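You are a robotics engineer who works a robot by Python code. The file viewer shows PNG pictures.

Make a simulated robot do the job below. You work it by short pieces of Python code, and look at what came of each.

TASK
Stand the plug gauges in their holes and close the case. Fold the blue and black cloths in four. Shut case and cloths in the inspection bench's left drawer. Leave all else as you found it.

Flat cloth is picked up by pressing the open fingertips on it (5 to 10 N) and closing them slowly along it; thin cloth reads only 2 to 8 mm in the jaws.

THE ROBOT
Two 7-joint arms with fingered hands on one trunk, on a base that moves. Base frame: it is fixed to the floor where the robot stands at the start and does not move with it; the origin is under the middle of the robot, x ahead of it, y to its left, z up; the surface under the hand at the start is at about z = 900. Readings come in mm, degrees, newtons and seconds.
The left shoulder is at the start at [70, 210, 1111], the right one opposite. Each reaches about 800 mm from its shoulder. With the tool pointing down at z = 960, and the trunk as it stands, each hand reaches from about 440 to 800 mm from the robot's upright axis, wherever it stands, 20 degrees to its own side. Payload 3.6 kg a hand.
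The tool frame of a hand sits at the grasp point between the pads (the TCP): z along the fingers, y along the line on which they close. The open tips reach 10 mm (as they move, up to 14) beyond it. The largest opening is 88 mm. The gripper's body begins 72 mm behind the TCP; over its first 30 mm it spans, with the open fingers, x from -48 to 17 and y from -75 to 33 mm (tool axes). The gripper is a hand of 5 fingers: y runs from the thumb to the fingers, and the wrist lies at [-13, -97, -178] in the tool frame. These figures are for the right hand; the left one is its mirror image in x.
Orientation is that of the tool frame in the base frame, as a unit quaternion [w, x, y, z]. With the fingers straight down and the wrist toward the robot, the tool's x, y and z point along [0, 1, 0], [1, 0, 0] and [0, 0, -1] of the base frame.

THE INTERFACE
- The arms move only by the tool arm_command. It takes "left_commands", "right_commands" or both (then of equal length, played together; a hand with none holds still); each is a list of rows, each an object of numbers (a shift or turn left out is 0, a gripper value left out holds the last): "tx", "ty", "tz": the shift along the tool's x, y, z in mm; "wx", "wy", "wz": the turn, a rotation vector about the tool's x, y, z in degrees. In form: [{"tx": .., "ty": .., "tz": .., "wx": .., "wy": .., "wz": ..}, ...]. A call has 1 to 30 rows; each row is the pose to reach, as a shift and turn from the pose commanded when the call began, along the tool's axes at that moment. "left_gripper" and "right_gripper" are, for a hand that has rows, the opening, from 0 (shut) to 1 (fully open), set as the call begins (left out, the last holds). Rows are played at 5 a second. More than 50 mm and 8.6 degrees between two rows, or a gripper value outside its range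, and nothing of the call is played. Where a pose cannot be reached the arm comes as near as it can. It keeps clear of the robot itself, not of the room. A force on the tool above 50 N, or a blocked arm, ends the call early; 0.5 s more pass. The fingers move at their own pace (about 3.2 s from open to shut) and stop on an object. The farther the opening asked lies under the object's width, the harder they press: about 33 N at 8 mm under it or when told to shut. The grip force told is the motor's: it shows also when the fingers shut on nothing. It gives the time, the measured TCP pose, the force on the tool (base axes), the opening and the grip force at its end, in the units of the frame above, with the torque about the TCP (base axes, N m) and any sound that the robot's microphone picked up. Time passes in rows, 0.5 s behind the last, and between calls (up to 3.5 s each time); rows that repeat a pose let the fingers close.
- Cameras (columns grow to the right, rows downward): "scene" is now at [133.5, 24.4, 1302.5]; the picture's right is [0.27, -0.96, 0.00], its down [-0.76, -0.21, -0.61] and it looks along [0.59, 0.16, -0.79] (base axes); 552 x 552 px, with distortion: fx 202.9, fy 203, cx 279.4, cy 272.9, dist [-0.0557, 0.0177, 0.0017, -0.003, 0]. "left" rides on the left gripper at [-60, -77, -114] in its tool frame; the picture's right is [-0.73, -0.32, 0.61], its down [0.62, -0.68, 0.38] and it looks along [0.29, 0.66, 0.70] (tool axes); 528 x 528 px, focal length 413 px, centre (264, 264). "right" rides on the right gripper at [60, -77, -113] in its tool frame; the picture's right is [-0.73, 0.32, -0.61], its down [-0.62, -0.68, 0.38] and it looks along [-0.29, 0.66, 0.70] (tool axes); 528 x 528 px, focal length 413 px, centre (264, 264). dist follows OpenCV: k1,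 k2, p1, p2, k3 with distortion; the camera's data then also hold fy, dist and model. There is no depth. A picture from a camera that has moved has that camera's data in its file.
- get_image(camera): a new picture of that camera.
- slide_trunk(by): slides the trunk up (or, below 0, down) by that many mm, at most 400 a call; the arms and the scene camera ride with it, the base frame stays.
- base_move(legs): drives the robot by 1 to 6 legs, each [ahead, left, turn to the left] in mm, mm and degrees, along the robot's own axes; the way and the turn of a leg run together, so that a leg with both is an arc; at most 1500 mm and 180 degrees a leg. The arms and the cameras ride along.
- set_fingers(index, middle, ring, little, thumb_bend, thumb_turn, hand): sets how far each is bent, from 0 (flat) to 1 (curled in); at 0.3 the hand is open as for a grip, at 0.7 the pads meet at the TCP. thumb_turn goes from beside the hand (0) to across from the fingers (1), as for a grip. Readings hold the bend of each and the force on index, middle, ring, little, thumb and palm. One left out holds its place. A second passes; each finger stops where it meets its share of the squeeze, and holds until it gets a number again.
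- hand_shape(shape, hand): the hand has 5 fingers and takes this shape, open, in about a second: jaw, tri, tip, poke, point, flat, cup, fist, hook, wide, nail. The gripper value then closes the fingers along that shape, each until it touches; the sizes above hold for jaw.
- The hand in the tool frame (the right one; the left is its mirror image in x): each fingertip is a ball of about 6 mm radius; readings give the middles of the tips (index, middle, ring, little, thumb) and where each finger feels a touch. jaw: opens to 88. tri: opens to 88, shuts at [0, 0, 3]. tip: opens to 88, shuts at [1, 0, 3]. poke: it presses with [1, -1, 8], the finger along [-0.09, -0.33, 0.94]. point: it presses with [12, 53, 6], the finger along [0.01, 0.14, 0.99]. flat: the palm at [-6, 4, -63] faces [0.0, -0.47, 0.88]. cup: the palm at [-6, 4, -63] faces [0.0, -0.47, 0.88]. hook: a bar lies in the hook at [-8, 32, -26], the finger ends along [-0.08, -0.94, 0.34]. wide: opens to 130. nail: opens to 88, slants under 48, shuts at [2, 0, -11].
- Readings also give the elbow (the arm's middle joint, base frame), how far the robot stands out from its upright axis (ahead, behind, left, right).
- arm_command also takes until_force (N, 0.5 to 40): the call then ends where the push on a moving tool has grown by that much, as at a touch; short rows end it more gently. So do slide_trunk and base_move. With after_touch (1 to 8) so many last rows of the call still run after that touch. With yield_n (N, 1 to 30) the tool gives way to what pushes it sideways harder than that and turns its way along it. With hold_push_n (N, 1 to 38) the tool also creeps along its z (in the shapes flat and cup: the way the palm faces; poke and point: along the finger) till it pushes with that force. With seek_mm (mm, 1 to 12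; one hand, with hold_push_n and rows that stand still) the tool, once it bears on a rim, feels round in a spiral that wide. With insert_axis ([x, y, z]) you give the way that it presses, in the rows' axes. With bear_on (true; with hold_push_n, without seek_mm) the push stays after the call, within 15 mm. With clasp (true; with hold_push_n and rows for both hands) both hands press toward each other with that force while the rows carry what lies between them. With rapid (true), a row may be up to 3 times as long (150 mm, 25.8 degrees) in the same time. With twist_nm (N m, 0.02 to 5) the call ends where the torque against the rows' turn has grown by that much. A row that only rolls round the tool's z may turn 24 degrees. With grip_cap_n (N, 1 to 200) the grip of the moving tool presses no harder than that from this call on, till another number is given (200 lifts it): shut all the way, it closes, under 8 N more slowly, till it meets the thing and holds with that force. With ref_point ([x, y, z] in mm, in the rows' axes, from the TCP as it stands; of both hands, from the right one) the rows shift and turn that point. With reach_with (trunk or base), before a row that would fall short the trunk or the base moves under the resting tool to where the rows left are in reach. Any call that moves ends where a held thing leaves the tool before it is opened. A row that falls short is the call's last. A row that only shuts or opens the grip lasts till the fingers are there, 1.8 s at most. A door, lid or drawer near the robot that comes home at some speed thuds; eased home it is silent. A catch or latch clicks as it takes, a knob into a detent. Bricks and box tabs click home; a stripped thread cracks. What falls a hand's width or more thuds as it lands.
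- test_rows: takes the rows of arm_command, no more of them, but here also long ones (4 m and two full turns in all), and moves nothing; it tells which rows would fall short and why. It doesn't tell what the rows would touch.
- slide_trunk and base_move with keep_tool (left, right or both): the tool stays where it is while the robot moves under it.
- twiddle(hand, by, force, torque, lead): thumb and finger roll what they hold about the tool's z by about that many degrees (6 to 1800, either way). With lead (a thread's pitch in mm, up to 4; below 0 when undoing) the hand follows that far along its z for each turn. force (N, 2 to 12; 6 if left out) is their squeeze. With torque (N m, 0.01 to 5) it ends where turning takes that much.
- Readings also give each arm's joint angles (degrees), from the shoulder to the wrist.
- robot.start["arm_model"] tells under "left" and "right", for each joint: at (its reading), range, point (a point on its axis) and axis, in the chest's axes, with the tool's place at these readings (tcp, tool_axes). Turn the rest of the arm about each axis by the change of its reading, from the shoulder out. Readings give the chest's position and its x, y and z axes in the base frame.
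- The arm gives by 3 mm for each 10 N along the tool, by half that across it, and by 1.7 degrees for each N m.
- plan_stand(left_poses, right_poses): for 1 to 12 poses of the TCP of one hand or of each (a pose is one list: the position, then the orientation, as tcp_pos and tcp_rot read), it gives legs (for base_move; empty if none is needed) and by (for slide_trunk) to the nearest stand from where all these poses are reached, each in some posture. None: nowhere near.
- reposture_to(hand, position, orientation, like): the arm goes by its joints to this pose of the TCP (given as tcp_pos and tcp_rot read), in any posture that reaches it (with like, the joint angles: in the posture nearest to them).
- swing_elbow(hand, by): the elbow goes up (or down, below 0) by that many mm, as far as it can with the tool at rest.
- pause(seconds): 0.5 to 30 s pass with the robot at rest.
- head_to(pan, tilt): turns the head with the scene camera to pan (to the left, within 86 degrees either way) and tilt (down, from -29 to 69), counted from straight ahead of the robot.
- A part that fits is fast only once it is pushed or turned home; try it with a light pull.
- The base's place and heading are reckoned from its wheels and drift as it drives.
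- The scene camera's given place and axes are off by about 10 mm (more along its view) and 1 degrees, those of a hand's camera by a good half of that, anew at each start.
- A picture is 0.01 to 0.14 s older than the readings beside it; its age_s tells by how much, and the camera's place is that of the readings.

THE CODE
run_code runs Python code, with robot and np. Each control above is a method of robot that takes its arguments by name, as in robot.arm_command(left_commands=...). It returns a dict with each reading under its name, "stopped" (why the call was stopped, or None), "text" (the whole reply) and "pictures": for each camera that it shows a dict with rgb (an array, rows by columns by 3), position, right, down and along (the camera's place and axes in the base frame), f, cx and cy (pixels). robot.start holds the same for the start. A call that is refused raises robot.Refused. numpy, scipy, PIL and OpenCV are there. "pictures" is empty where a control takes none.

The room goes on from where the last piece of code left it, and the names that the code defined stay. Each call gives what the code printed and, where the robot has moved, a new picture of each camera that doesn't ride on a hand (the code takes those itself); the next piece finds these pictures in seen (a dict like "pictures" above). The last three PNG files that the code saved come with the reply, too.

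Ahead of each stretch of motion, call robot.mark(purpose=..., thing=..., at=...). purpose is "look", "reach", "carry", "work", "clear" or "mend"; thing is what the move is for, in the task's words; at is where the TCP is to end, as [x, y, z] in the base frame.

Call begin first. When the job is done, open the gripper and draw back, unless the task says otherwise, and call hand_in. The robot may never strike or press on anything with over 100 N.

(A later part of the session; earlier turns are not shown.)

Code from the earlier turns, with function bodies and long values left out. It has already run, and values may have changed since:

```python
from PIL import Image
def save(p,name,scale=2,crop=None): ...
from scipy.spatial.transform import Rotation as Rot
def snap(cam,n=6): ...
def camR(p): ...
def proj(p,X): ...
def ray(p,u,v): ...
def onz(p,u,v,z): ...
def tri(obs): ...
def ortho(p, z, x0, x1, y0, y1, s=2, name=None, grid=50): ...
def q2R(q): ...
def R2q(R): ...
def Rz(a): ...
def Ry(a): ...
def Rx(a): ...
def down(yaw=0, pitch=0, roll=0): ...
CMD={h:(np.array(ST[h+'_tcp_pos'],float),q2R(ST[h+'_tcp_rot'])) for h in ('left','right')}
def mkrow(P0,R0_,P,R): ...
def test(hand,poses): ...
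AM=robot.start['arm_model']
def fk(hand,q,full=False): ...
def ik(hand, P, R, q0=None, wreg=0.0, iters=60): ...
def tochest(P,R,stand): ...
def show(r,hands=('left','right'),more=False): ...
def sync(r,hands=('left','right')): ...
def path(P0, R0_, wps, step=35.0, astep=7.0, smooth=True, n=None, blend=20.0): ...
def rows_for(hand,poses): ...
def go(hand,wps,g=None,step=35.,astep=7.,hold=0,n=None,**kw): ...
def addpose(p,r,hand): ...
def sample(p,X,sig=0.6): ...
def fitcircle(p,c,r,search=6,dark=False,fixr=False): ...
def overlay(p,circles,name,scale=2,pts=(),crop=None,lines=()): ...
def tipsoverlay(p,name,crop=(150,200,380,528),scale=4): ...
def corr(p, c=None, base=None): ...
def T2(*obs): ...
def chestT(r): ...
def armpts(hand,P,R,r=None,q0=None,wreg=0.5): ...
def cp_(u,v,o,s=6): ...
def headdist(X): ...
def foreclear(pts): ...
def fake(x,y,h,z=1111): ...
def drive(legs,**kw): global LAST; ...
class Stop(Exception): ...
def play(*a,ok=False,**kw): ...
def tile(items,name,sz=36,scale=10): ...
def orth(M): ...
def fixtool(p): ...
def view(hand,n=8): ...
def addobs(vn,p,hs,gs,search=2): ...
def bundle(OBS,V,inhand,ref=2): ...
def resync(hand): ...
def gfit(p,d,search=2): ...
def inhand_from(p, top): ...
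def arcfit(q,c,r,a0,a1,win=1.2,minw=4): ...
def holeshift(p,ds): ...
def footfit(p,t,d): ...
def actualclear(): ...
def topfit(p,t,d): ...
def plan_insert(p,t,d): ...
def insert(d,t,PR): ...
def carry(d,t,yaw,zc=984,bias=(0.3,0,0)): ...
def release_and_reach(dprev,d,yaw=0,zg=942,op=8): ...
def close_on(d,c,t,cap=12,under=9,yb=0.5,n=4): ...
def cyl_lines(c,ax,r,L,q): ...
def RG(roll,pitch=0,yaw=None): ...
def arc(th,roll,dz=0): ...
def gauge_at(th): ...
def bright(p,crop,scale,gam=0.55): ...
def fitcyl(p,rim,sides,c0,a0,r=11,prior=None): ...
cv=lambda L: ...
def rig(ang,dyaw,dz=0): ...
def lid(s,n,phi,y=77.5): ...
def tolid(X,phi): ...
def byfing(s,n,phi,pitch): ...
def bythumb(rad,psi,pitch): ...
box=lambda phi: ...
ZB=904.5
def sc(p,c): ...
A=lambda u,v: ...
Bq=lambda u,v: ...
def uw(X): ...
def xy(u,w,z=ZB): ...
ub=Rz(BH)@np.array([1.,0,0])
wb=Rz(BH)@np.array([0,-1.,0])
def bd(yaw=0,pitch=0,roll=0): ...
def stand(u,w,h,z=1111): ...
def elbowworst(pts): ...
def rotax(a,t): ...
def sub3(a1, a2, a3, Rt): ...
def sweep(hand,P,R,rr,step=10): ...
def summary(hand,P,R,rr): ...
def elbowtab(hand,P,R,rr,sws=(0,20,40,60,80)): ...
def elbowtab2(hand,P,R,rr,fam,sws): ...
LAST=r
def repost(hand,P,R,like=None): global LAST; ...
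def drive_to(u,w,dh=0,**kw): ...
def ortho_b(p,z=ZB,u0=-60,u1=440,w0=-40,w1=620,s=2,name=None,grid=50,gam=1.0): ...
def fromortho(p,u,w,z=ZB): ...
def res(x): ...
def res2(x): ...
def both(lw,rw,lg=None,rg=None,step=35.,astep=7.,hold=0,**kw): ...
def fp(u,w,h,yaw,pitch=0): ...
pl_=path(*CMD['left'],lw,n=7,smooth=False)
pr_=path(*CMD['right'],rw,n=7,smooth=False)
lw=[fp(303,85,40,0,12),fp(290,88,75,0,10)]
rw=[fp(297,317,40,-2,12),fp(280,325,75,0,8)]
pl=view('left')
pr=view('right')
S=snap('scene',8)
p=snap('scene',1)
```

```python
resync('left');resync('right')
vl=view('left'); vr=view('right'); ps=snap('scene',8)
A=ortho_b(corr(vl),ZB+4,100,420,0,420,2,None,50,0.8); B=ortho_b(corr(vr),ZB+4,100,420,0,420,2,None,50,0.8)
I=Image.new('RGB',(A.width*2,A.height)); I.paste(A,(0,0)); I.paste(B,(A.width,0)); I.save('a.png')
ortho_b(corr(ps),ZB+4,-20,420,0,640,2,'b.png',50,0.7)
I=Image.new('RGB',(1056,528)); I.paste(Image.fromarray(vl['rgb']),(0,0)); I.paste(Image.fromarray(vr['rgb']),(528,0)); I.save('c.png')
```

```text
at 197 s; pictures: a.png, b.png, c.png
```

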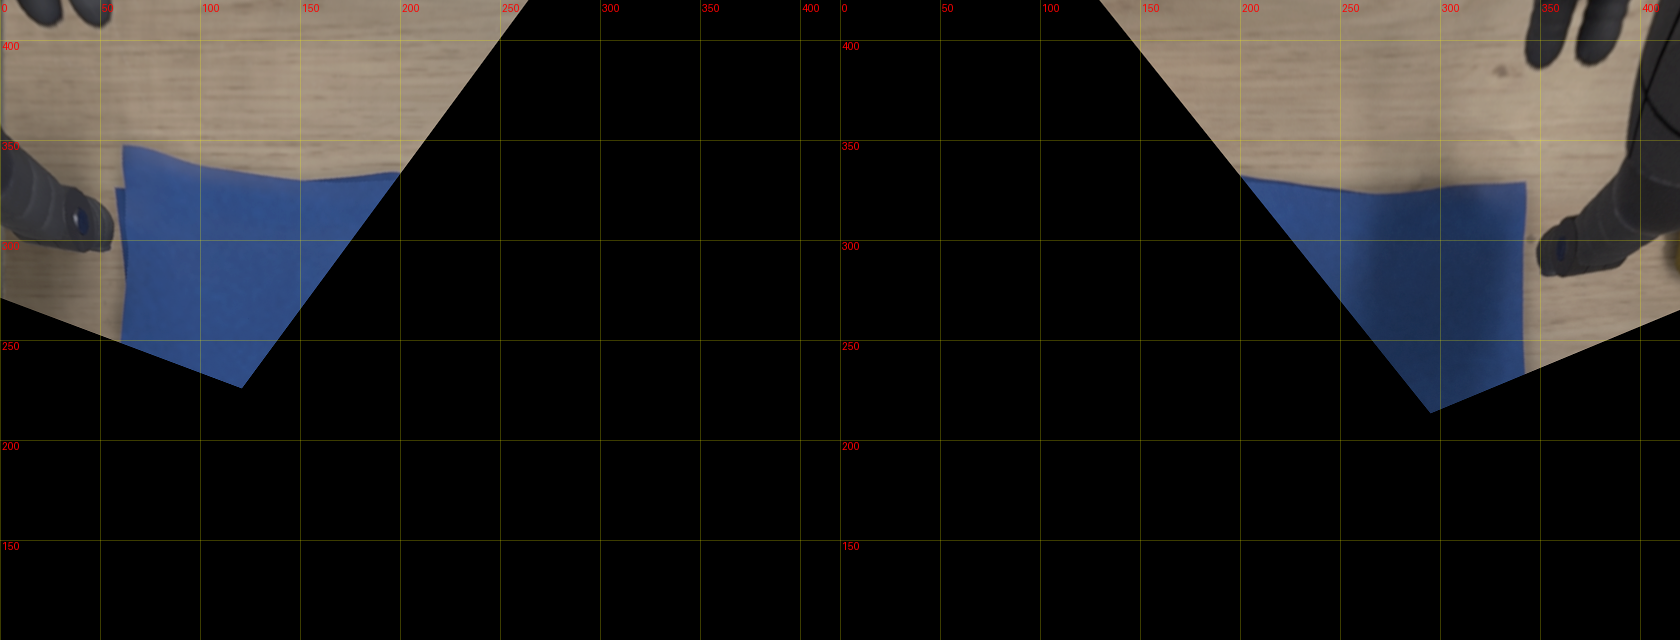

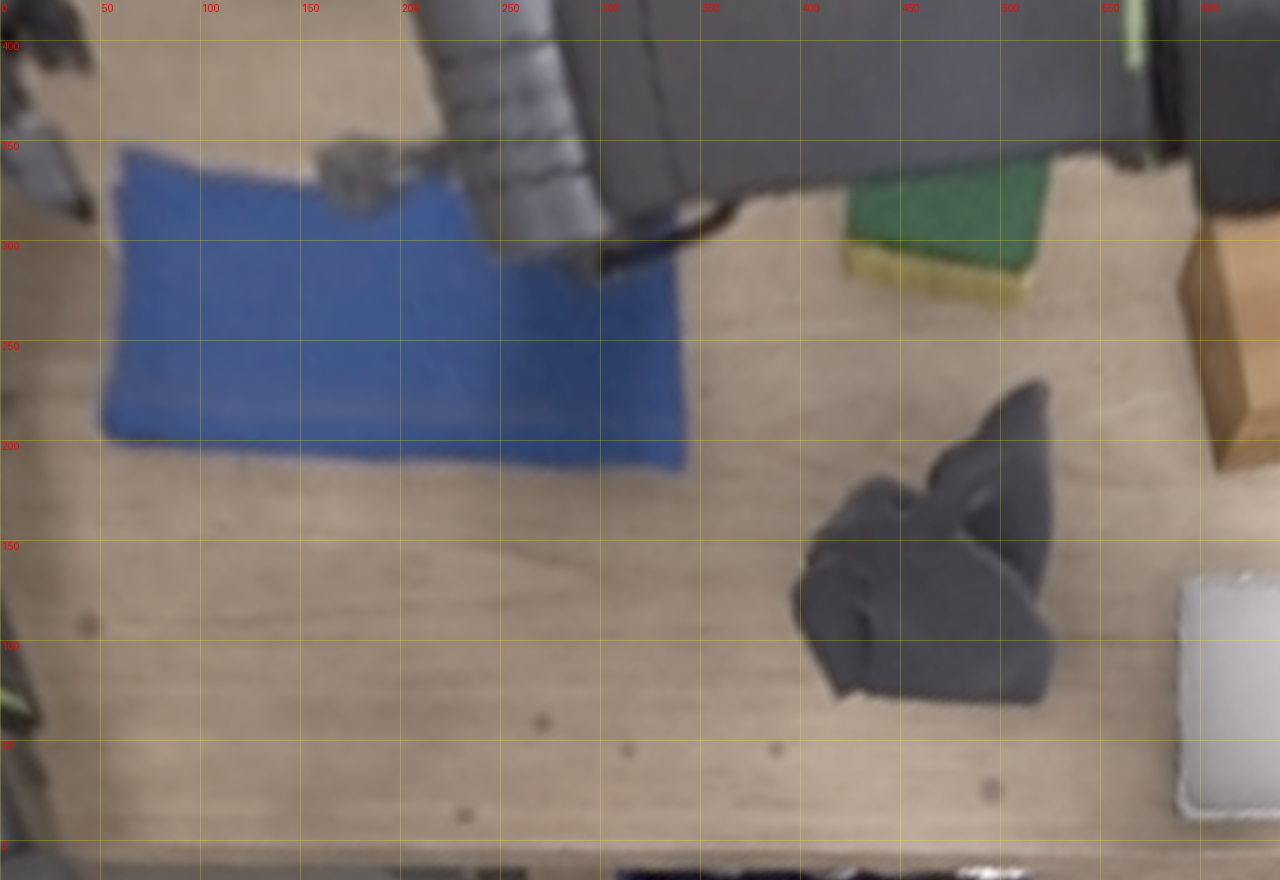

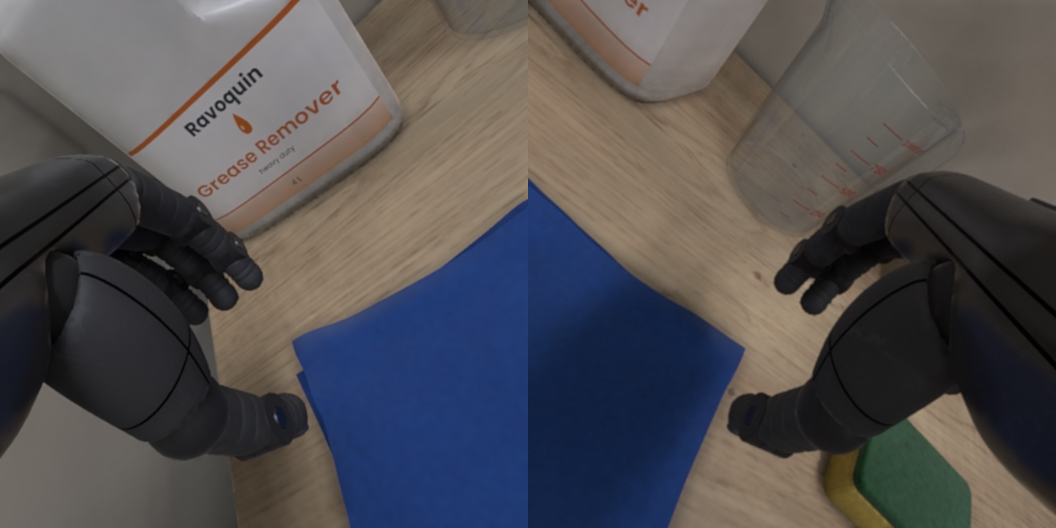

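```python
print(LAST['stands out'],LAST['trunk travel left (down, up)'],LAST['left_joint angles'],LAST['right_joint angles'])
print(AM['left']['range'],AM['right']['range'])
bx,by,bh=LAST['robot x, y, heading']
def tilt(R,deg):  # lean so the wrist comes toward the bench front (fingers point into the bench)
    return Rot.from_rotvec(np.radians(deg)*wb/np.linalg.norm(wb)).as_matrix()@R
print(tilt(bd(0),10)[:,2], ub, wb)
for z in (1355,1280,1200):
  rr=fake(bx,by,bh,z)
  for yaw in (-90,-70):
    for t in (0,12):
      for (u,w,h) in ((260,315,0),(265,112,12)):
        print(z,yaw,t,w,elbowtab('left',xy(u,w,913+h),tilt(bd(yaw),t),rr,(-20,0,20,40,60,80)))
```

```text
[730.0, 270.0, 360.0, 270.0] [-891.0, 49.0] [33.8, 17.4, -6.4, 66.2, 30.2, -53.6, -16.2] [73.2, -0.2, -105.7, 63.5, -147.7, 67.9, -81.7]
[[-66.0, 170.0], [-23.0, 147.0], [-147.0, 147.0], [2.0, 144.0], [-164.0, 164.0], [-81.0, 81.0], [-172.0, 172.0]] [[-66.0, 170.0], [-23.0, 147.0], [-147.0, 147.0], [2.0, 144.0], [-164.0, 164.0], [-81.0, 81.0], [-172.0, 172.0]]
[ 0.2 -0.  -1. ] [ 1.  -0.2  0. ] [-0.2 -1.   0. ]
1355 -90 0 315  sw-20:    -      sw0:    -      sw20:    -      sw40:    -      sw60:    -      sw80:    -     
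1355 -90 0 112  sw-20:    -      sw0:    -      sw20:    -      sw40:    -      sw60:    -      sw80:    -     
1355 -90 12 315  sw-20:    -      sw0:m  2 w 249 sw20:m  7 w 224 sw40:m 14 w 203 sw60:m 20 w 186 sw80:m 27 w 176
1355 -90 12 112  sw-20:    -      sw0:    -      sw20:    -      sw40:    -      sw60:    -      sw80:    -     
1355 -70 0 315  sw-20:m  3 w 272 sw0:m  6 w 249 sw20:m 10 w 227 sw40:m 16 w 206 sw60:m 23 w 190 sw80:m 29 w 181
1355 -70 0 112  sw-20:    -      sw0:    -      sw20:    -      sw40:    -      sw60:    -      sw80:    -     
1355 -70 12 315  sw-20:m  4 w 290 sw0:m  9 w 252 sw20:m 16 w 214 sw40:m 25 w 180 sw60:m 34 w 153 sw80:m 43 w 138
1355 -70 12 112  sw-20:    -      sw0:    -      sw20:    -      sw40:    -      sw60:    -      sw80:    -     
1280 -90 0 315  sw-20:    -      sw0:    -      sw20:    -      sw40:    -      sw60:m  4 w 193 sw80:m 10 w 185
1280 -90 0 112  sw-20:    -      sw0:    -      sw20:    -      sw40:    -      sw60:    -      sw80:    -     
1280 -90 12 315  sw-20:    -      sw0:    -      sw20:    -      sw40:m  5 w 174 sw60:m 15 w 147 sw80:m 25 w 132
1280 -90 12 112  sw-20:    -      sw0:    -      sw20:    -      sw40:    -      sw60:    -      sw80:    -     
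1280 -70 0 315  sw-20:    -      sw0:    -      sw20:    -      sw40:m  7 w 176 sw60:m 17 w 150 sw80:m 26 w 135
1280 -70 0 112  sw-20:    -      sw0:    -      sw20:    -      sw40:    -      sw60:    -      sw80:    -     
1280 -70 12 315  sw-20:    -      sw0:    -      sw20:m  6 w 202 sw40:m 16 w 158 sw60:m 27 w 124 sw80:m 39 w 104
1280 -70 12 112  sw-20:    -      sw0:    -      sw20:    -      sw40:m  5 w 109 sw60:m 12 w  91 sw80:m 19 w  80
1200 -90 0 315  sw-20:    -      sw0:    -      sw20:    -      sw40:    -      sw60:    -      sw80:m  7 w 149
1200 -90 0 112  sw-20:    -      sw0:    -      sw20:    -      sw40:    -      sw60:    -      sw80:    -     
1200 -90 12 315  sw-20:    -      sw0:    -      sw20:    -      sw40:    -      sw60:m  9 w 126 sw80:m 20 w 108
1200 -90 12 112  sw-20:    -      sw0:    -      sw20:    -      sw40:    -      sw60:    -      sw80:    -     
1200 -70 0 315  sw-20:    -      sw0:    -      sw20:    -      sw40:    -      sw60:m 10 w 129 sw80:m 21 w 112
1200 -70 0 112  sw-20:    -      sw0:    -      sw20:    -      sw40:    -      sw60:    -      sw80:m  2 w  99
1200 -70 12 315  sw-20:    -      sw0:    -      sw20:    -      sw40:m  8 w 143 sw60:m 20 w 105 sw80:m 33 w  84
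1200 -70 12 112  sw-20:    -      sw0:    -      sw20:    -      sw40:    -      sw60:m  7 w  65 sw80:m 16 w  51
at 197 s; pictures: none, as the robot has not moved
```

```python
for z in (1355,1280):
  rr=fake(bx,by,bh,z)
  for yaw in (90,70):
    for t in (0,12):
      for (u,w,h) in ((260,315,0),(262,210,85),(265,112,12)):
        print(z,yaw,t,w,elbowtab('left',xy(u,w,913+h),tilt(bd(yaw),t),rr,(-20,0,20,40,60,80)))
print('right')
for (su,sw_,sh) in ((-312,400,12),(-280,400,12),(-300,430,25)):
 for z in (1355,1280):
  rr=stand(su,sw_,sh,z)
  for yaw in (90,):
    for t in (0,):
      for (u,w,h) in ((260,315,0),(262,210,85),(265,112,12)):
        print(su,sw_,sh,z,yaw,t,w,elbowtab('right',xy(u,w,913+h),tilt(bd(yaw),t),rr,(0,20,40,60,80,100)))
```

```text
1355 90 0 315  sw-20:    -      sw0:    -      sw20:    -      sw40:    -      sw60:    -      sw80:    -     
1355 90 0 210  sw-20:    -      sw0:    -      sw20:    -      sw40:    -      sw60:    -      sw80:    -     
1355 90 0 112  sw-20:m  7 w 259 sw0:m  4 w 243 sw20:m  1 w 227 sw40:m  0 w 213 sw60:m  1 w 203 sw80:m  3 w 196
1355 90 12 315  sw-20:    -      sw0:    -      sw20:    -      sw40:    -      sw60:    -      sw80:    -     
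1355 90 12 210  sw-20:    -      sw0:    -      sw20:    -      sw40:    -      sw60:    -      sw80:    -     
1355 90 12 112  sw-20:m 12 w 282 sw0:m  6 w 247 sw20:m  2 w 211 sw40:    -      sw60:m  0 w 155 sw80:m  4 w 141
1355 70 0 315  sw-20:    -      sw0:    -      sw20:    -      sw40:    -      sw60:    -      sw80:    -     
1355 70 0 210  sw-20:    -      sw0:    -      sw20:    -      sw40:    -      sw60:    -      sw80:    -     
1355 70 0 112  sw-20:m 13 w 276 sw0:m  8 w 242 sw20:m  5 w 208 sw40:m  3 w 177 sw60:m  4 w 153 sw80:m  7 w 139
1355 70 12 315  sw-20:    -      sw0:m  3 w 324 sw20:    -      sw40:    -      sw60:    -      sw80:    -     
1355 70 12 210  sw-20:m  4 w 340 sw0:    -      sw20:    -      sw40:    -      sw60:    -      sw80:    -     
1355 70 12 112  sw-20:m 12 w 289 sw0:m 16 w 246 sw20:m 11 w 201 sw40:m  8 w 160 sw60:m  8 w 129 sw80:m 11 w 110
1280 90 0 315  sw-20:    -      sw0:    -      sw20:    -      sw40:    -      sw60:    -      sw80:    -     
1280 90 0 210  sw-20:    -      sw0:    -      sw20:    -      sw40:    -      sw60:    -      sw80:    -     
1280 90 0 112  sw-20:    -      sw0:    -      sw20:    -      sw40:    -      sw60:    -      sw80:    -     
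1280 90 12 315  sw-20:    -      sw0:    -      sw20:    -      sw40:    -      sw60:    -      sw80:    -     
1280 90 12 210  sw-20:    -      sw0:    -      sw20:    -      sw40:    -      sw60:    -      sw80:    -     
1280 90 12 112  sw-20:m  2 w 293 sw0:    -      sw20:    -      sw40:    -      sw60:    -      sw80:    -     
1280 70 0 315  sw-20:    -      sw0:    -      sw20:    -      sw40:    -      sw60:    -      sw80:    -     
1280 70 0 210  sw-20:    -      sw0:    -      sw20:    -      sw40:    -      sw60:    -      sw80:    -     
1280 70 0 112  sw-20:m  3 w 287 sw0:    -      sw20:    -      sw40:    -      sw60:    -      sw80:    -     
1280 70 12 315  sw-20:    -      sw0:    -      sw20:    -      sw40:    -      sw60:    -      sw80:    -     
1280 70 12 210  sw-20:    -      sw0:    -      sw20:    -      sw40:    -      sw60:    -      sw80:    -     
1280 70 12 112  sw-20:m 10 w 298 sw0:m  4 w 245 sw20:    -      sw40:    -      sw60:    -      sw80:m  1 w  81
right
-312 400 12 1355 90 0 315  sw0:m  5 w 514 sw20:m 11 w 544 sw40:m 19 w 569 sw60:m 27 w 585 sw80:m 35 w 591 sw100:m 38 w 585
-312 400 12 1355 90 0 210  sw0:m  6 w 457 sw20:m 11 w 480 sw40:m 17 w 498 sw60:m 24 w 510 sw80:m 25 w 514 sw100:m 25 w 509
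-312 400 12 1355 90 0 112  sw0:    -      sw20:    -      sw40:    -      sw60:    -      sw80:    -      sw100:    -     
-312 400 12 1280 90 0 315  sw0:    -      sw20:m  0 w 556 sw40:m 10 w 591 sw60:m 20 w 615 sw80:m 31 w 624 sw100:m 41 w 619
-312 400 12 1280 90 0 210  sw0:    -      sw20:m  1 w 485 sw40:m  8 w 511 sw60:m 17 w 529 sw80:m 26 w 537 sw100:m 30 w 534
-312 400 12 1280 90 0 112  sw0:    -      sw20:    -      sw40:    -      sw60:    -      sw80:    -      sw100:    -     
-280 400 12 1355 90 0 315  sw0:m  2 w 522 sw20:m  9 w 561 sw40:m 18 w 593 sw60:m 28 w 614 sw80:m 38 w 620 sw100:m 41 w 612
-280 400 12 1355 90 0 210  sw0:m  1 w 464 sw20:m  7 w 497 sw40:m 15 w 523 sw60:m 24 w 539 sw80:m 31 w 544 sw100:m 30 w 537
-280 400 12 1355 90 0 112  sw0:    -      sw20:    -      sw40:    -      sw60:    -      sw80:    -      sw100:    -     
-280 400 12 1280 90 0 315  sw0:    -      sw20:    -      sw40:m  9 w 609 sw60:m 20 w 636 sw80:m 32 w 646 sw100:m 36 w 639
-280 400 12 1280 90 0 210  sw0:    -      sw20:    -      sw40:m  7 w 529 sw60:m 17 w 551 sw80:m 23 w 560 sw100:m 26 w 555
-280 400 12 1280 90 0 112  sw0:    -      sw20:    -      sw40:    -      sw60:    -      sw80:    -      sw100:    -     
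-300 430 25 1355 90 0 315  sw0:m  0 w 526 sw20:m  8 w 570 sw40:m 17 w 605 sw60:m 28 w 627 sw80:m 38 w 634 sw100:m 42 w 624
-300 430 25 1355 90 0 210  sw0:    -      sw20:m  6 w 505 sw40:m 14 w 534 sw60:m 24 w 552 sw80:m 24 w 557 sw100:m 27 w 549
-300 430 25 1355 90 0 112  sw0:    -      sw20:    -      sw40:    -      sw60:    -      sw80:    -      sw100:    -     
-300 430 25 1280 90 0 315  sw0:    -      sw20:    -      sw40:m  8 w 618 sw60:m 21 w 647 sw80:m 27 w 657 sw100:m 29 w 648
-300 430 25 1280 90 0 210  sw0:    -      sw20:    -      sw40:m  6 w 538 sw60:m 17 w 561 sw80:m 17 w 571 sw100:m 20 w 565
-300 430 25 1280 90 0 112  sw0:m  8 w 401 sw20:m 12 w 410 sw40:m 16 w 417 sw60:m 18 w 421 sw80:m 19 w 422 sw100:m 19 w 419
at 197 s; pictures: none, as the robot has not moved
```

```python
for du in (0,35):
 for z in (1355,1300):
  X=np.array([bx,by,0])+du*ub; rr=fake(X[0],X[1],bh,z)
  for yaw in (-85,-75):
    for t in (8,):
      for (u,w,h,pt) in ((260,315,0,0),(262,210,85,-10),(265,112,12,-20),(265,112,12,-30)):
        print(du,z,yaw,t,w,pt,elbowtab('left',xy(u,w,913+h),tilt(bd(yaw,pt),t),rr,(0,20,40,60,80)))
```

```text
0 1355 -85 8 315 0  sw0:m  3 w 248 sw20:m  8 w 226 sw40:m 14 w 207 sw60:m 20 w 192 sw80:m 26 w 183
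0 1355 -85 8 210 -10  sw0:    -      sw20:    -      sw40:    -      sw60:m  7 w 124 sw80:m 16 w 110
0 1355 -85 8 112 -20  sw0:    -      sw20:    -      sw40:    -      sw60:    -      sw80:    -     
0 1355 -85 8 112 -30  sw0:m  9 w 196 sw20:m 10 w 188 sw40:m 13 w 181 sw60:m 15 w 175 sw80:m 18 w 172
0 1355 -75 8 315 0  sw0:m  6 w 250 sw20:m 12 w 219 sw40:m 19 w 192 sw60:m 27 w 170 sw80:m 35 w 158
0 1355 -75 8 210 -10  sw0:    -      sw20:    -      sw40:m  2 w 142 sw60:m 11 w 114 sw80:m 21 w  98
0 1355 -75 8 112 -20  sw0:    -      sw20:    -      sw40:    -      sw60:    -      sw80:    -     
0 1355 -75 8 112 -30  sw0:m 12 w 194 sw20:m 13 w 189 sw40:m 15 w 184 sw60:m 15 w 180 sw80:m 15 w 178
0 1300 -85 8 315 0  sw0:    -      sw20:    -      sw40:m  7 w 182 sw60:m 16 w 158 sw80:m 25 w 145
0 1300 -85 8 210 -10  sw0:    -      sw20:    -      sw40:    -      sw60:m  2 w 109 sw80:m 12 w  93
0 1300 -85 8 112 -20  sw0:    -      sw20:    -      sw40:m  1 w 144 sw60:m  6 w 130 sw80:m 12 w 122
0 1300 -85 8 112 -30  sw0:    -      sw20:    -      sw40:m  0 w 150 sw60:m  6 w 132 sw80:m 13 w 121
0 1300 -75 8 315 0  sw0:    -      sw20:m  4 w 209 sw40:m 13 w 172 sw60:m 22 w 144 sw80:m 32 w 128
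0 1300 -75 8 210 -10  sw0:    -      sw20:    -      sw40:    -      sw60:m  6 w 100 sw80:m 17 w  83
0 1300 -75 8 112 -20  sw0:    -      sw20:    -      sw40:m  3 w 138 sw60:m  9 w 122 sw80:m 15 w 112
0 1300 -75 8 112 -30  sw0:    -      sw20:    -      sw40:m  1 w 150 sw60:m  7 w 132 sw80:m 14 w 121
35 1355 -85 8 315 0  sw0:    -      sw20:m  3 w 212 sw40:m 12 w 177 sw60:m 21 w 151 sw80:m 30 w 135
35 1355 -85 8 210 -10  sw0:    -      sw20:    -      sw40:    -      sw60:m  6 w  96 sw80:m 17 w  76
35 1355 -85 8 112 -20  sw0:    -      sw20:    -      sw40:m  4 w 135 sw60:m 10 w 114 sw80:m 18 w 101
35 1355 -85 8 112 -30  sw0:    -      sw20:    -      sw40:m  3 w 142 sw60:m 10 w 118 sw80:m 18 w 103
35 1355 -75 8 315 0  sw0:m  0 w 253 sw20:m  8 w 209 sw40:m 17 w 169 sw60:m 27 w 138 sw80:m 38 w 121
35 1355 -75 8 210 -10  sw0:    -      sw20:    -      sw40:    -      sw60:m 10 w  89 sw80:m 22 w  68
35 1355 -75 8 112 -20  sw0:    -      sw20:m  0 w 158 sw40:m  6 w 131 sw60:m 13 w 109 sw80:m 21 w  95
35 1355 -75 8 112 -30  sw0:    -      sw20:    -      sw40:m  4 w 142 sw60:m 11 w 119 sw80:m 19 w 104
35 1300 -85 8 315 0  sw0:    -      sw20:    -      sw40:m  6 w 161 sw60:m 17 w 128 sw80:m 28 w 110
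35 1300 -85 8 210 -10  sw0:    -      sw20:    -      sw40:    -      sw60:m  1 w  84 sw80:m 13 w  63
35 1300 -85 8 112 -20  sw0:    -      sw20:    -      sw40:    -      sw60:m  4 w  91 sw80:m 13 w  75
35 1300 -85 8 112 -30  sw0:    -      sw20:    -      sw40:    -      sw60:m  2 w  97 sw80:m 12 w  80
35 1300 -75 8 315 0  sw0:    -      sw20:m  1 w 201 sw40:m 11 w 154 sw60:m 23 w 118 sw80:m 35 w  98
35 1300 -75 8 210 -10  sw0:    -      sw20:    -      sw40:    -      sw60:m  5 w  77 sw80:m 18 w  56
35 1300 -75 8 112 -20  sw0:    -      sw20:    -      sw40:    -      sw60:m  7 w  87 sw80:m 16 w  70
35 1300 -75 8 112 -30  sw0:    -      sw20:    -      sw40:    -      sw60:m  4 w  97 sw80:m 13 w  80
at 197 s; pictures: none, as the robot has not moved
```

```python
def lp(u,w,h,yaw,pt,t): return xy(u,w,913+h),tilt(bd(yaw,pt),t)
seq=[lp(275,200,70,-40,5,4),lp(260,312,40,-80,0,6),lp(260,312,0,-80,0,6),lp(260,295,45,-78,-4,10),lp(262,250,85,-72,-10,15),lp(264,200,90,-68,-16,15),lp(266,150,55,-66,-24,12),lp(267,115,14,-66,-28,8)]
print(test('left',seq))
for P,R in seq: print(uw(P),elbowtab('left',P,R,LAST,(0,20,40,60,80)))
rs=[fp(200,400,130,5,8),fp(60,500,150,10,0)]
print(test('right',rs))
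for P,R in rs: print(uw(P),elbowtab('right',P,R,LAST,(0,20,40,60,80,100,120)))
```

```text
every row is in reach
left fingertips at the last pose, as now bent (base frame): [[853.0, 633.0, 912.0], [867.0, 635.0, 913.0], [881.0, 636.0, 918.0], [892.0, 633.0, 928.0], [844.0, 683.0, 937.0]]
[275. 200. 983.]  sw0:m  6 w 211 sw20:m 14 w 167 sw40:m 23 w 125 sw60:m 34 w  92 sw80:m 45 w  72
[260. 312. 953.]  sw0:    -      sw20:m  3 w 216 sw40:m 10 w 188 sw60:m 18 w 166 sw80:m 26 w 153
[260. 312. 913.]  sw0:m  5 w 248 sw20:m  9 w 226 sw40:m 15 w 207 sw60:m 21 w 192 sw80:m 27 w 183
[260. 295. 958.]  sw0:    -      sw20:m  3 w 208 sw40:m 12 w 173 sw60:m 21 w 146 sw80:m 30 w 130
[262. 250. 998.]  sw0:    -      sw20:m  0 w 188 sw40:m  9 w 144 sw60:m 20 w 110 sw80:m 31 w  90
[ 264.  200. 1003.]  sw0:    -      sw20:    -      sw40:m  7 w 134 sw60:m 17 w 101 sw80:m 27 w  81
[266. 150. 968.]  sw0:    -      sw20:m  1 w 176 sw40:m  7 w 145 sw60:m 14 w 120 sw80:m 23 w 106
[267. 115. 927.]  sw0:    -      sw20:    -      sw40:    -      sw60:    -      sw80:    -     
every row is in reach
right fingertips at the last pose, as now bent (base frame): [[596.0, 330.0, 1059.0], [595.0, 315.0, 1060.0], [561.0, 303.0, 1110.0], [559.0, 294.0, 1115.0], [539.0, 325.0, 1061.0]]
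[ 200.  400. 1043.]  sw0:    -      sw20:    -      sw40:    -      sw60:    -      sw80:    -      sw100:m  1 w 695 sw120:m 10 w 658
[  60.  500. 1063.]  sw0:    -      sw20:    -      sw40:    -      sw60:    -      sw80:    -      sw100:    -      sw120:m  1 w 725
at 197 s; pictures: scene
```

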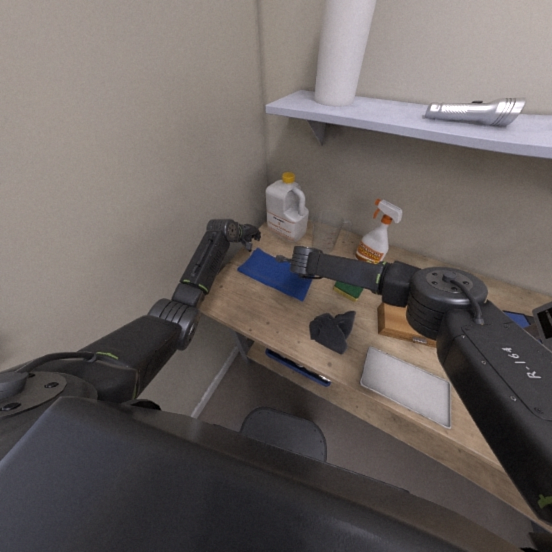

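```python
for P,R in [CMD['right'],fp(150,420,90,5,0),fp(60,470,110,10,0),fp(40,500,130,10,15),fp(75,420,0,10,0),fp(75,420,200,10,30)]:
    print(uw(P))
    for sw,q,mg,e in sweep('right',P,R,LAST,20):
        print('   ',sw,np.round(q).astype(int).tolist(),round(mg),np.round(uw(e)))
```

```text
[280.9 324.4 985.2]
    10 [35, -15, -35, 62, 154, 70, -127] 8 [ -32.  557. 1129.]
    10 [35, -15, -35, 62, -26, -70, 53] 8 [ -32.  557. 1129.]
    30 [42, -7, -51, 62, -12, -74, 63] 7 [   2.  583. 1144.]
    50 [51, -2, -67, 62, 2, -74, 74] 7 [  34.  600. 1170.]
    70 [61, 0, -85, 62, 16, -73, 85] 8 [  60.  606. 1206.]
    90 [71, 0, -102, 62, -150, 69, -84] 12 [  78.  600. 1248.]
    90 [71, 0, -102, 62, 30, -69, 96] 12 [  78.  600. 1248.]
    110 [80, -4, -119, 62, -137, 62, -75] 19 [  84.  582. 1289.]
    110 [80, -4, -119, 62, 43, -62, 105] 19 [  84.  582. 1289.]
    130 [88, -10, -135, 62, -125, 54, -67] 12 [  79.  556. 1325.]
    130 [88, -10, -135, 62, 55, -54, 113] 12 [  79.  556. 1325.]
[ 150.  420. 1003.]
    110 [89, 16, -122, 109, -141, 74, -61] 7 [ 110.  686. 1332.]
    110 [89, 16, -122, 109, 39, -74, 119] 7 [ 110.  686. 1332.]
    130 [101, 6, -137, 109, -134, 63, -48] 10 [ 104.  636. 1393.]
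    130 [101, 6, -137, 109, 46, -63, 132] 10 [ 104.  636. 1393.]
[  60.  470. 1023.]
    130 [105, 8, -140, 133, -143, 74, -35] 7 [ 102.  649. 1412.]
    130 [105, 8, -140, 133, 37, -74, 145] 7 [ 102.  649. 1412.]
[  40.  500. 1043.]
    -30 [-31, -9, -30, 143, 144, 66, -167] 1 [-341.  654. 1084.]
    -30 [-31, -9, -30, 143, -36, -66, 13] 1 [-341.  654. 1084.]
    -10 [-21, 7, -37, 143, 144, 77, -151] 1 [-280.  723. 1059.]
    -10 [-21, 7, -37, 143, -36, -77, 29] 1 [-280.  723. 1059.]
[ 75. 420. 913.]
    -30 [-16, -18, -24, 108, 146, 64, -160] 5 [-270.  596. 1069.]
    -30 [-16, -18, -24, 108, -34, -64, 20] 5 [-270.  596. 1069.]
    -10 [-8, -4, -35, 108, 151, 73, -145] 8 [-222.  655. 1049.]
    -10 [-8, -4, -35, 108, -29, -73, 35] 8 [-222.  655. 1049.]
    10 [3, 8, -48, 108, 159, 80, -130] 1 [-160.  702. 1049.]
    10 [3, 8, -48, 108, -21, -80, 50] 1 [-160.  702. 1049.]
    110 [78, 8, -132, 108, -154, 76, -49] 5 [  97.  648. 1272.]
    110 [78, 8, -132, 108, 26, -76, 131] 5 [  97.  648. 1272.]
    130 [89, -4, -145, 108, -147, 67, -34] 2 [  93.  589. 1323.]
    130 [89, -4, -145, 108, 33, -67, 146] 2 [  93.  589. 1323.]
[  75.  420. 1113.]
    -30 [-22, -16, -42, 135, 126, 60, -160] 7 [-306.  605. 1078.]
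    -30 [-22, -16, -42, 135, -54, -60, 20] 7 [-306.  605. 1078.]
    -10 [-9, -3, -49, 135, 128, 75, -148] 6 [-234.  655. 1050.]
    -10 [-9, -3, -49, 135, -52, -75, 32] 6 [-234.  655. 1050.]
at 197 s; pictures: none, as the robot has not moved
```

```python
Pt,Rt=fp(80,530,115,20,20)
o=[x for x in sweep('right',Pt,Rt,LAST,10) if x[1][5]<0]
for sw,q,mg,e in o: print(sw,np.round(q).astype(int).tolist(),round(mg),np.round(uw(e)))
```

```text
-30 [-31, -17, -9, 141, -3, -55, -19] 3 [-341.  620. 1090.]
-20 [-29, -8, -12, 141, -7, -56, -8] 3 [-329.  664. 1077.]
-10 [-27, 1, -16, 141, -11, -57, 4] 3 [-312.  707. 1068.]
0 [-24, 10, -20, 141, -14, -59, 15] 3 [-288.  748. 1066.]
10 [-21, 18, -25, 141, -16, -62, 25] 3 [-259.  785. 1068.]
20 [-16, 26, -30, 141, -18, -65, 36] 3 [-226.  818. 1076.]
30 [170, 146, 143, 141, -19, -68, 46] 0 [-189.  845. 1090.]
30 [-10, 34, -37, 141, -19, -68, 46] 3 [-189.  845. 1090.]
40 [-2, 41, -46, 141, -20, -71, 55] 3 [-151.  866. 1107.]
50 [7, 47, -57, 141, -20, -74, 65] 3 [-111.  880. 1129.]
60 [20, 51, -70, 141, -19, -77, 74] 3 [ -72.  886. 1155.]
70 [35, 53, -85, 141, -18, -80, 83] 1 [ -34.  885. 1183.]
at 197 s; pictures: none, as the robot has not moved
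```

```python
def jpath(hand,q1,rr=None,q0=None,n=11):
    rr=rr or LAST; cp,cR=chestT(rr); q0=np.array(q0 if q0 is not None else rr[hand+'_joint angles'])
    for s in np.linspace(0,1,n):
        q=q0+s*(np.array(q1)-q0); P,R,pts,_=fk(hand,q,True)
        print(round(s,2),'tcp',np.round(uw(cR@P+cp)),'z',np.round((cR@R)[:,2],2),'wrist',np.round(uw(cR@pts[5]+cp)),'elbow',np.round(uw(cR@pts[3]+cp)))
Pt,Rt=fp(105,530,105,20,20)
o=[x for x in sweep('right',Pt,Rt,LAST,10) if x[1][5]<0 and x[0]==10]
print(o)
jpath('right',o[0][1])
```

```text
[(np.int64(10), array([-18. ,  15.2, -21.4, 136.3, -12. , -59.7,  21.3]), np.float64(7.685509396287728), array([ 208.8,  125.6, 1061.7]))]
0.0 tcp [280. 326. 986.] z [ 0.1 -0.  -1. ] wrist [ 159.  339. 1149.] elbow [  81.  599. 1258.]
0.1 tcp [152. 249. 950.] z [-0.2  0.5 -0.8] wrist [ 113.  334. 1129.] elbow [  67.  610. 1216.]
0.2 tcp [ 51. 187. 988.] z [-0.4  0.8 -0.4] wrist [  76.  336. 1123.] elbow [  46.  622. 1178.]
0.3 tcp [   6.  156. 1068.] z [-0.2  1.   0.2] wrist [  48.  346. 1125.] elbow [  21.  637. 1143.]
0.4 tcp [  19.  162. 1148.] z [0.1 0.8 0.6] wrist [  31.  363. 1131.] elbow [ -10.  653. 1112.]
0.5 tcp [  70.  201. 1196.] z [0.6 0.5 0.6] wrist [  21.  389. 1136.] elbow [ -45.  670. 1087.]
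0.6 tcp [ 129.  266. 1200.] z [0.9 0.2 0.4] wrist [  14.  422. 1140.] elbow [ -83.  688. 1068.]
0.7 tcp [ 170.  341. 1166.] z [ 1.  -0.1 -0. ] wrist [   8.  461. 1141.] elbow [-123.  708. 1056.]
0.8 tcp [ 178.  415. 1113.] z [ 0.9 -0.2 -0.4] wrist [  -1.  504. 1142.] elbow [-165.  728. 1050.]
0.9 tcp [ 155.  479. 1059.] z [ 0.6 -0.1 -0.8] wrist [ -15.  549. 1145.] elbow [-207.  749. 1052.]
1.0 tcp [ 105.  530. 1018.] z [ 0.3  0.1 -0.9] wrist [ -33.  594. 1152.] elbow [-249.  770. 1062.]
at 197 s; pictures: none, as the robot has not moved
```

```python
rw=[fp(200,410,112,3,4),fp(78,505,115,0,0)]
lw=[lp(278,190,72,-35,6,3),lp(258,307,30,-80,0,6)]
print(test('right',rw)); print(test('left',lw))
robot.mark(purpose='reach',thing='blue cloth',at=[float(x) for x in xy(258,307,913)])
r=both(lw,rw,lg=36/88,step=38,astep=7.5)
show(r,more=True); print(r['chest position'])
vl=view('left'); vr=view('right'); ps=snap('scene',8)
I=Image.new('RGB',(2112,1056)); I.paste(Image.fromarray(bright(vl['rgb']) if False else (255*(vl['rgb']/255.)**0.6).astype(np.uint8)).resize((1056,1056),Image.LANCZOS),(0,0)); I.paste(Image.fromarray((255*(vr['rgb']/255.)**0.6).astype(np.uint8)).resize((1056,1056),Image.LANCZOS),(1056,0)); I.save('c.png')
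ortho_b(corr(vl),ZB+4,100,420,200,600,2,'a.png',50,0.7)
```

```text
every row is in reach
right fingertips at the last pose, as now bent (base frame): [[613.0, 316.0, 1024.0], [610.0, 301.0, 1025.0], [574.0, 296.0, 1075.0], [571.0, 287.0, 1080.0], [556.0, 321.0, 1026.0]]
every row is in reach
left fingertips at the last pose, as now bent (base frame): [[796.0, 443.0, 939.0], [810.0, 443.0, 940.0], [824.0, 441.0, 945.0], [834.0, 440.0, 956.0], [803.0, 500.0, 939.0]]
t 200.6 stopped: None
  left P [802.2 471.2 942.2] z [0.102, -0.018, -0.995] y [-0.043, -0.999, 0.014] F [-0.8, 0.2, -0.2] gap 35.2 grip 0.0 ff [0.0, 0.0, 0.0, 0.1, 0.0, 0.0]
  right P [ 584.5  315.2 1028.4] z [-0.001, 0.002, -1.0] y [0.977, -0.211, -0.002] F [0.1, -0.7, -0.8] gap 43.8 grip 0.0 ff [0.0, 0.0, 0.1, 0.0, 0.1, 0.0]
  extra {"left joints allow a turn about the tool's z of": [10.0, -120.0], "right joints allow a turn about the tool's z of": [250.0, -30.0]}
  elbows [ -55.7  191.6 1170. ] [ 102.9  688.3 1411. ]
t 200.6 stopped: None
  left P [802.2 471.2 942.2] z [0.102, -0.018, -0.995] y [-0.043, -0.999, 0.014] F [-0.8, 0.2, -0.2] gap 35.2 grip 0.0 ff [0.0, 0.0, 0.0, 0.1, 0.0, 0.0]
   q [48.2, 10.1, -38.6, 46.3, 70.4, -71.1, -82.9] elbow [520.0, 650.0, 1170.0] tips [[-5.5, 22.6, 3.0], [8.6, 24.1, 3.6], [22.9, 25.1, 0.2], [34.6, 25.8, -10.2], [-0.4, -23.5, 3.2]] bend [0.54, 0.53, 0.53, 0.53, 0.54, 1.0] T [-0.05, -0.06, 0.07]
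  right P [ 584.5  315.2 1028.4] z [-0.001, 0.002, -1.0] y [0.977, -0.211, -0.002] F [0.1, -0.7, -0.8] gap 43.8 grip 0.0 ff [0.0, 0.0, 0.1, 0.0, 0.1, 0.0]
   q [104.7, 15.2, -139.6, 134.2, -141.1, 77.0, -33.3] elbow [570.0, 131.0, 1411.0] tips [[6.5, 28.0, 4.0], [-8.1, 28.2, 2.2], [-20.9, -6.3, -47.1], [-30.2, -7.1, -51.6], [0.5, -28.8, 2.4]] bend [0.5, 0.5, 0.95, 0.96, 0.5, 1.0] T [0.1, -0.02, 0.05]
  extra {"left joints allow a turn about the tool's z of": [10.0, -120.0], "right joints allow a turn about the tool's z of": [250.0, -30.0]}
[209.6, 406.5, 1355.8]
at 201 s; pictures: scene, a.png
```

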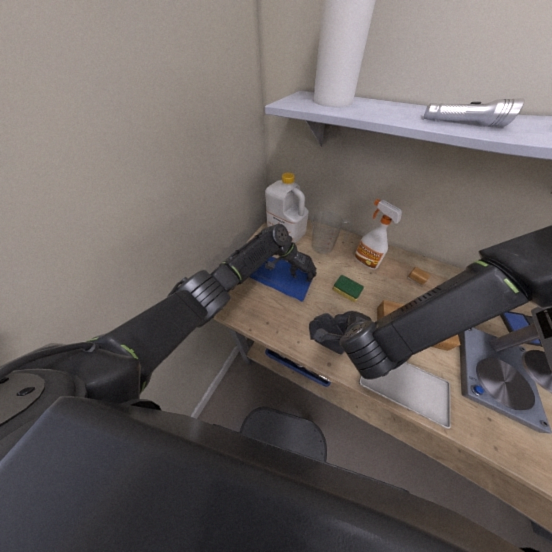

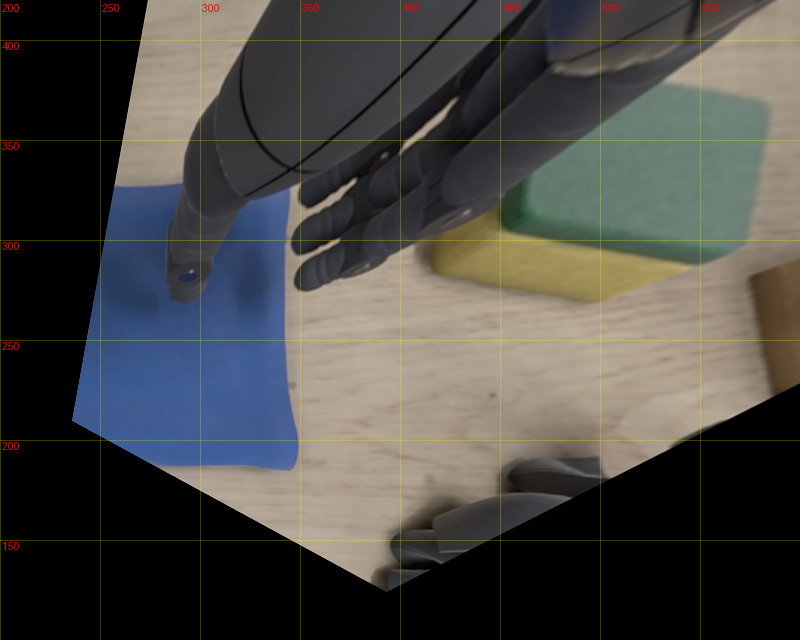

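View c.png

```text
The path c.png is not an absolute path, it should start with `/`. Maybe you meant /c.png?
```

```python
import os; print(os.getcwd())
BL1=vl; BR1=vr; BS1=ps
def big(p,name,g=0.6,s=2,crop=None):
    im=Image.fromarray((255*(p['rgb']/255.)**g).astype(np.uint8))
    if crop: im=im.crop(crop)
    im=im.resize((int(im.width*s),int(im.height*s)),Image.LANCZOS); im.save(name); return im
big(vl,'l.png'); big(vr,'r.png')
```

```text
/workdir/runs/start0
at 201 s; pictures: l.png, r.png
```

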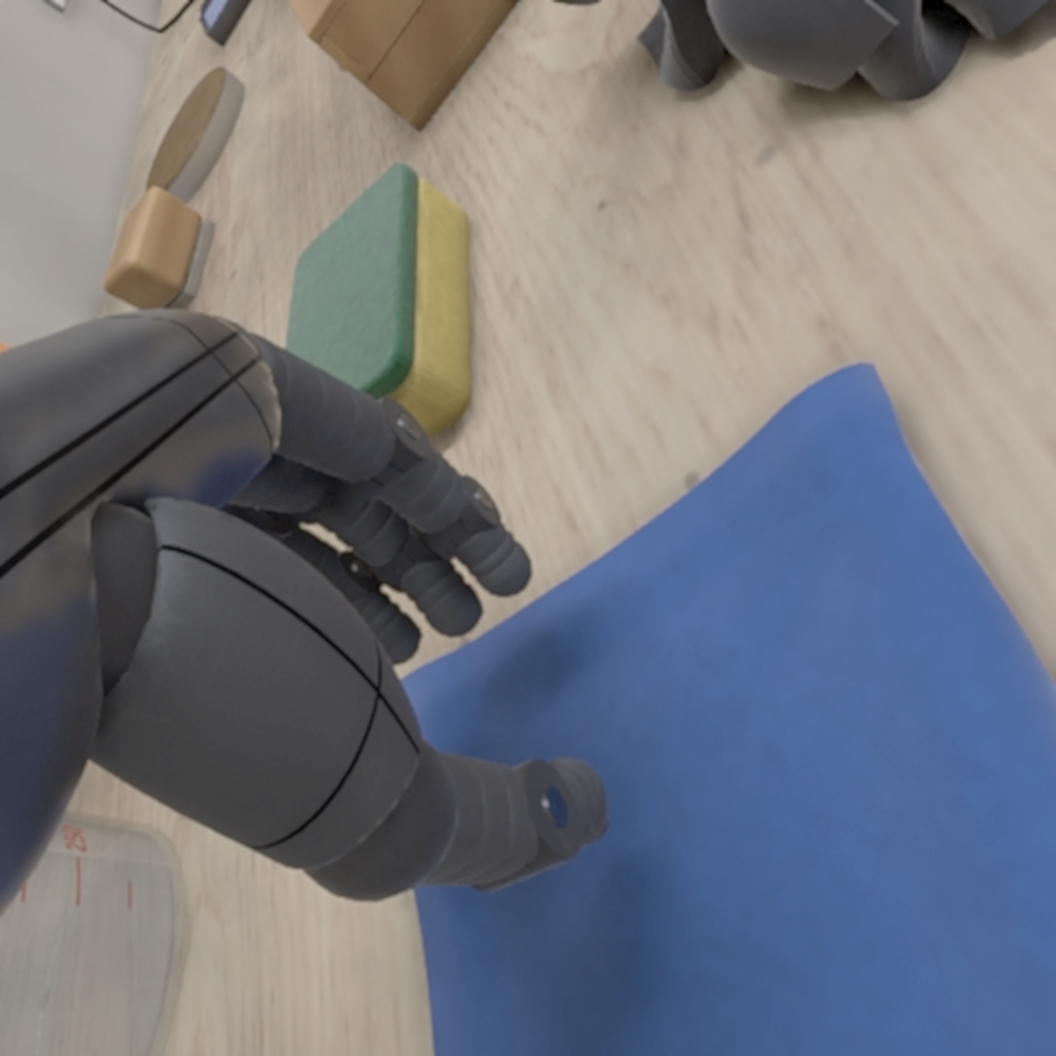

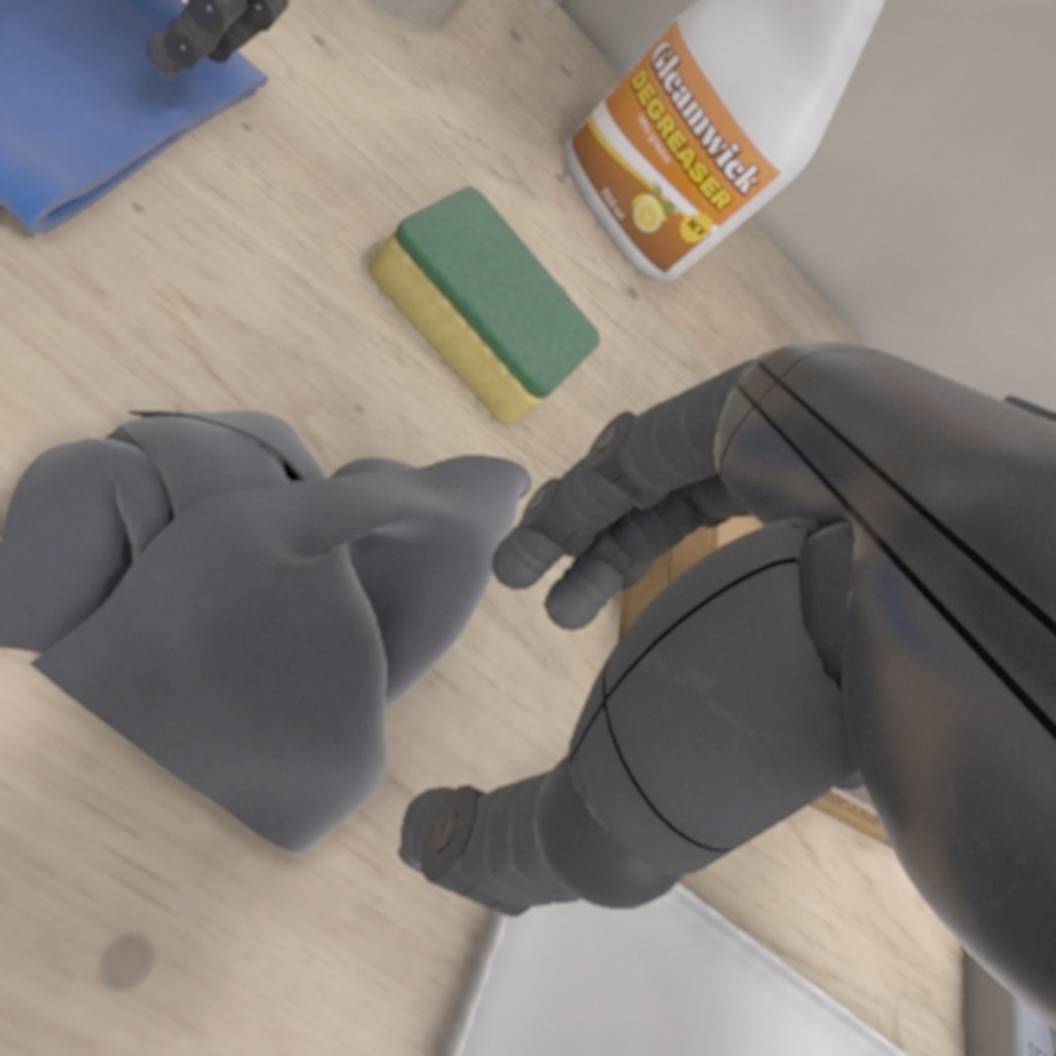

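```python
robot.mark(purpose='reach',thing='blue cloth',at=[float(x) for x in xy(258,307,914)])
P,R=lp(258,307,8,-80,0,6)
go('left',[(P,R)],step=12)
r=play(left=[CMD['left']]*5,hold_push_n=8)
robot.mark(purpose='work',thing='blue cloth',at=[float(x) for x in xy(258,307,914)])
r=play(left=[CMD['left']]*9,lg=0,hold_push_n=8,grip_cap_n=30,more=True)
vl=view('left'); vr=view('right')
big(vl,'l.png',0.8,1.6); big(vr,'r.png',0.8,3.5,(0,0,260,200))
```

```text
t 201.7 stopped: None
  left P [802.4 471.5 919.9] z [0.1, -0.018, -0.995] y [-0.043, -0.999, 0.014] F [-0.7, 0.0, 0.8] gap 35.2 grip 0.0 ff [0.0, 0.0, 0.1, 0.1, 0.0, 0.0]
  extra {"left joints allow a turn about the tool's z of": [10.0, -130.0]}
t 203.6 stopped: None
  left P [802.5 470.9 915.1] z [0.102, -0.02, -0.995] y [-0.043, -0.999, 0.016] F [-1.2, 0.4, 5.3] gap 35.8 grip 0.1 ff [0.1, 0.0, 0.0, 0.0, 0.0, 0.0]
  extra {'left_mean force': [-0.63, 0.32, 3.42], 'right_mean force': [0.07, -0.69, -0.7], "left joints allow a turn about the tool's z of": [10.0, -130.0]}
t 207.3 stopped: None
  left P [802.8 471.  915.2] z [0.102, -0.02, -0.995] y [-0.043, -0.999, 0.016] F [-0.7, 1.5, 7.6] gap 0.0 grip 30.2 ff [0.1, 0.0, 0.0, 0.0, 0.0, 0.1]
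   q [50.1, 7.9, -41.8, 36.8, 74.6, -66.9, -89.0] elbow [526.0, 638.0, 1175.0] tips [[-4.8, 5.3, 3.4], [11.5, 4.2, 3.6], [23.6, -0.6, 1.0], [36.5, 0.2, -11.5], [1.8, -9.5, 2.9]] bend [0.67, 0.7, 0.72, 0.72, 0.69, 1.0] T [-0.02, -0.04, 0.08]
  extra {'left_mean force': [-0.22, 1.24, 7.67], 'right_mean force': [0.27, -0.33, -0.6], "left joints allow a turn about the tool's z of": [0.0, -120.0]}
at 207 s; pictures: scene, l.png, r.png
```

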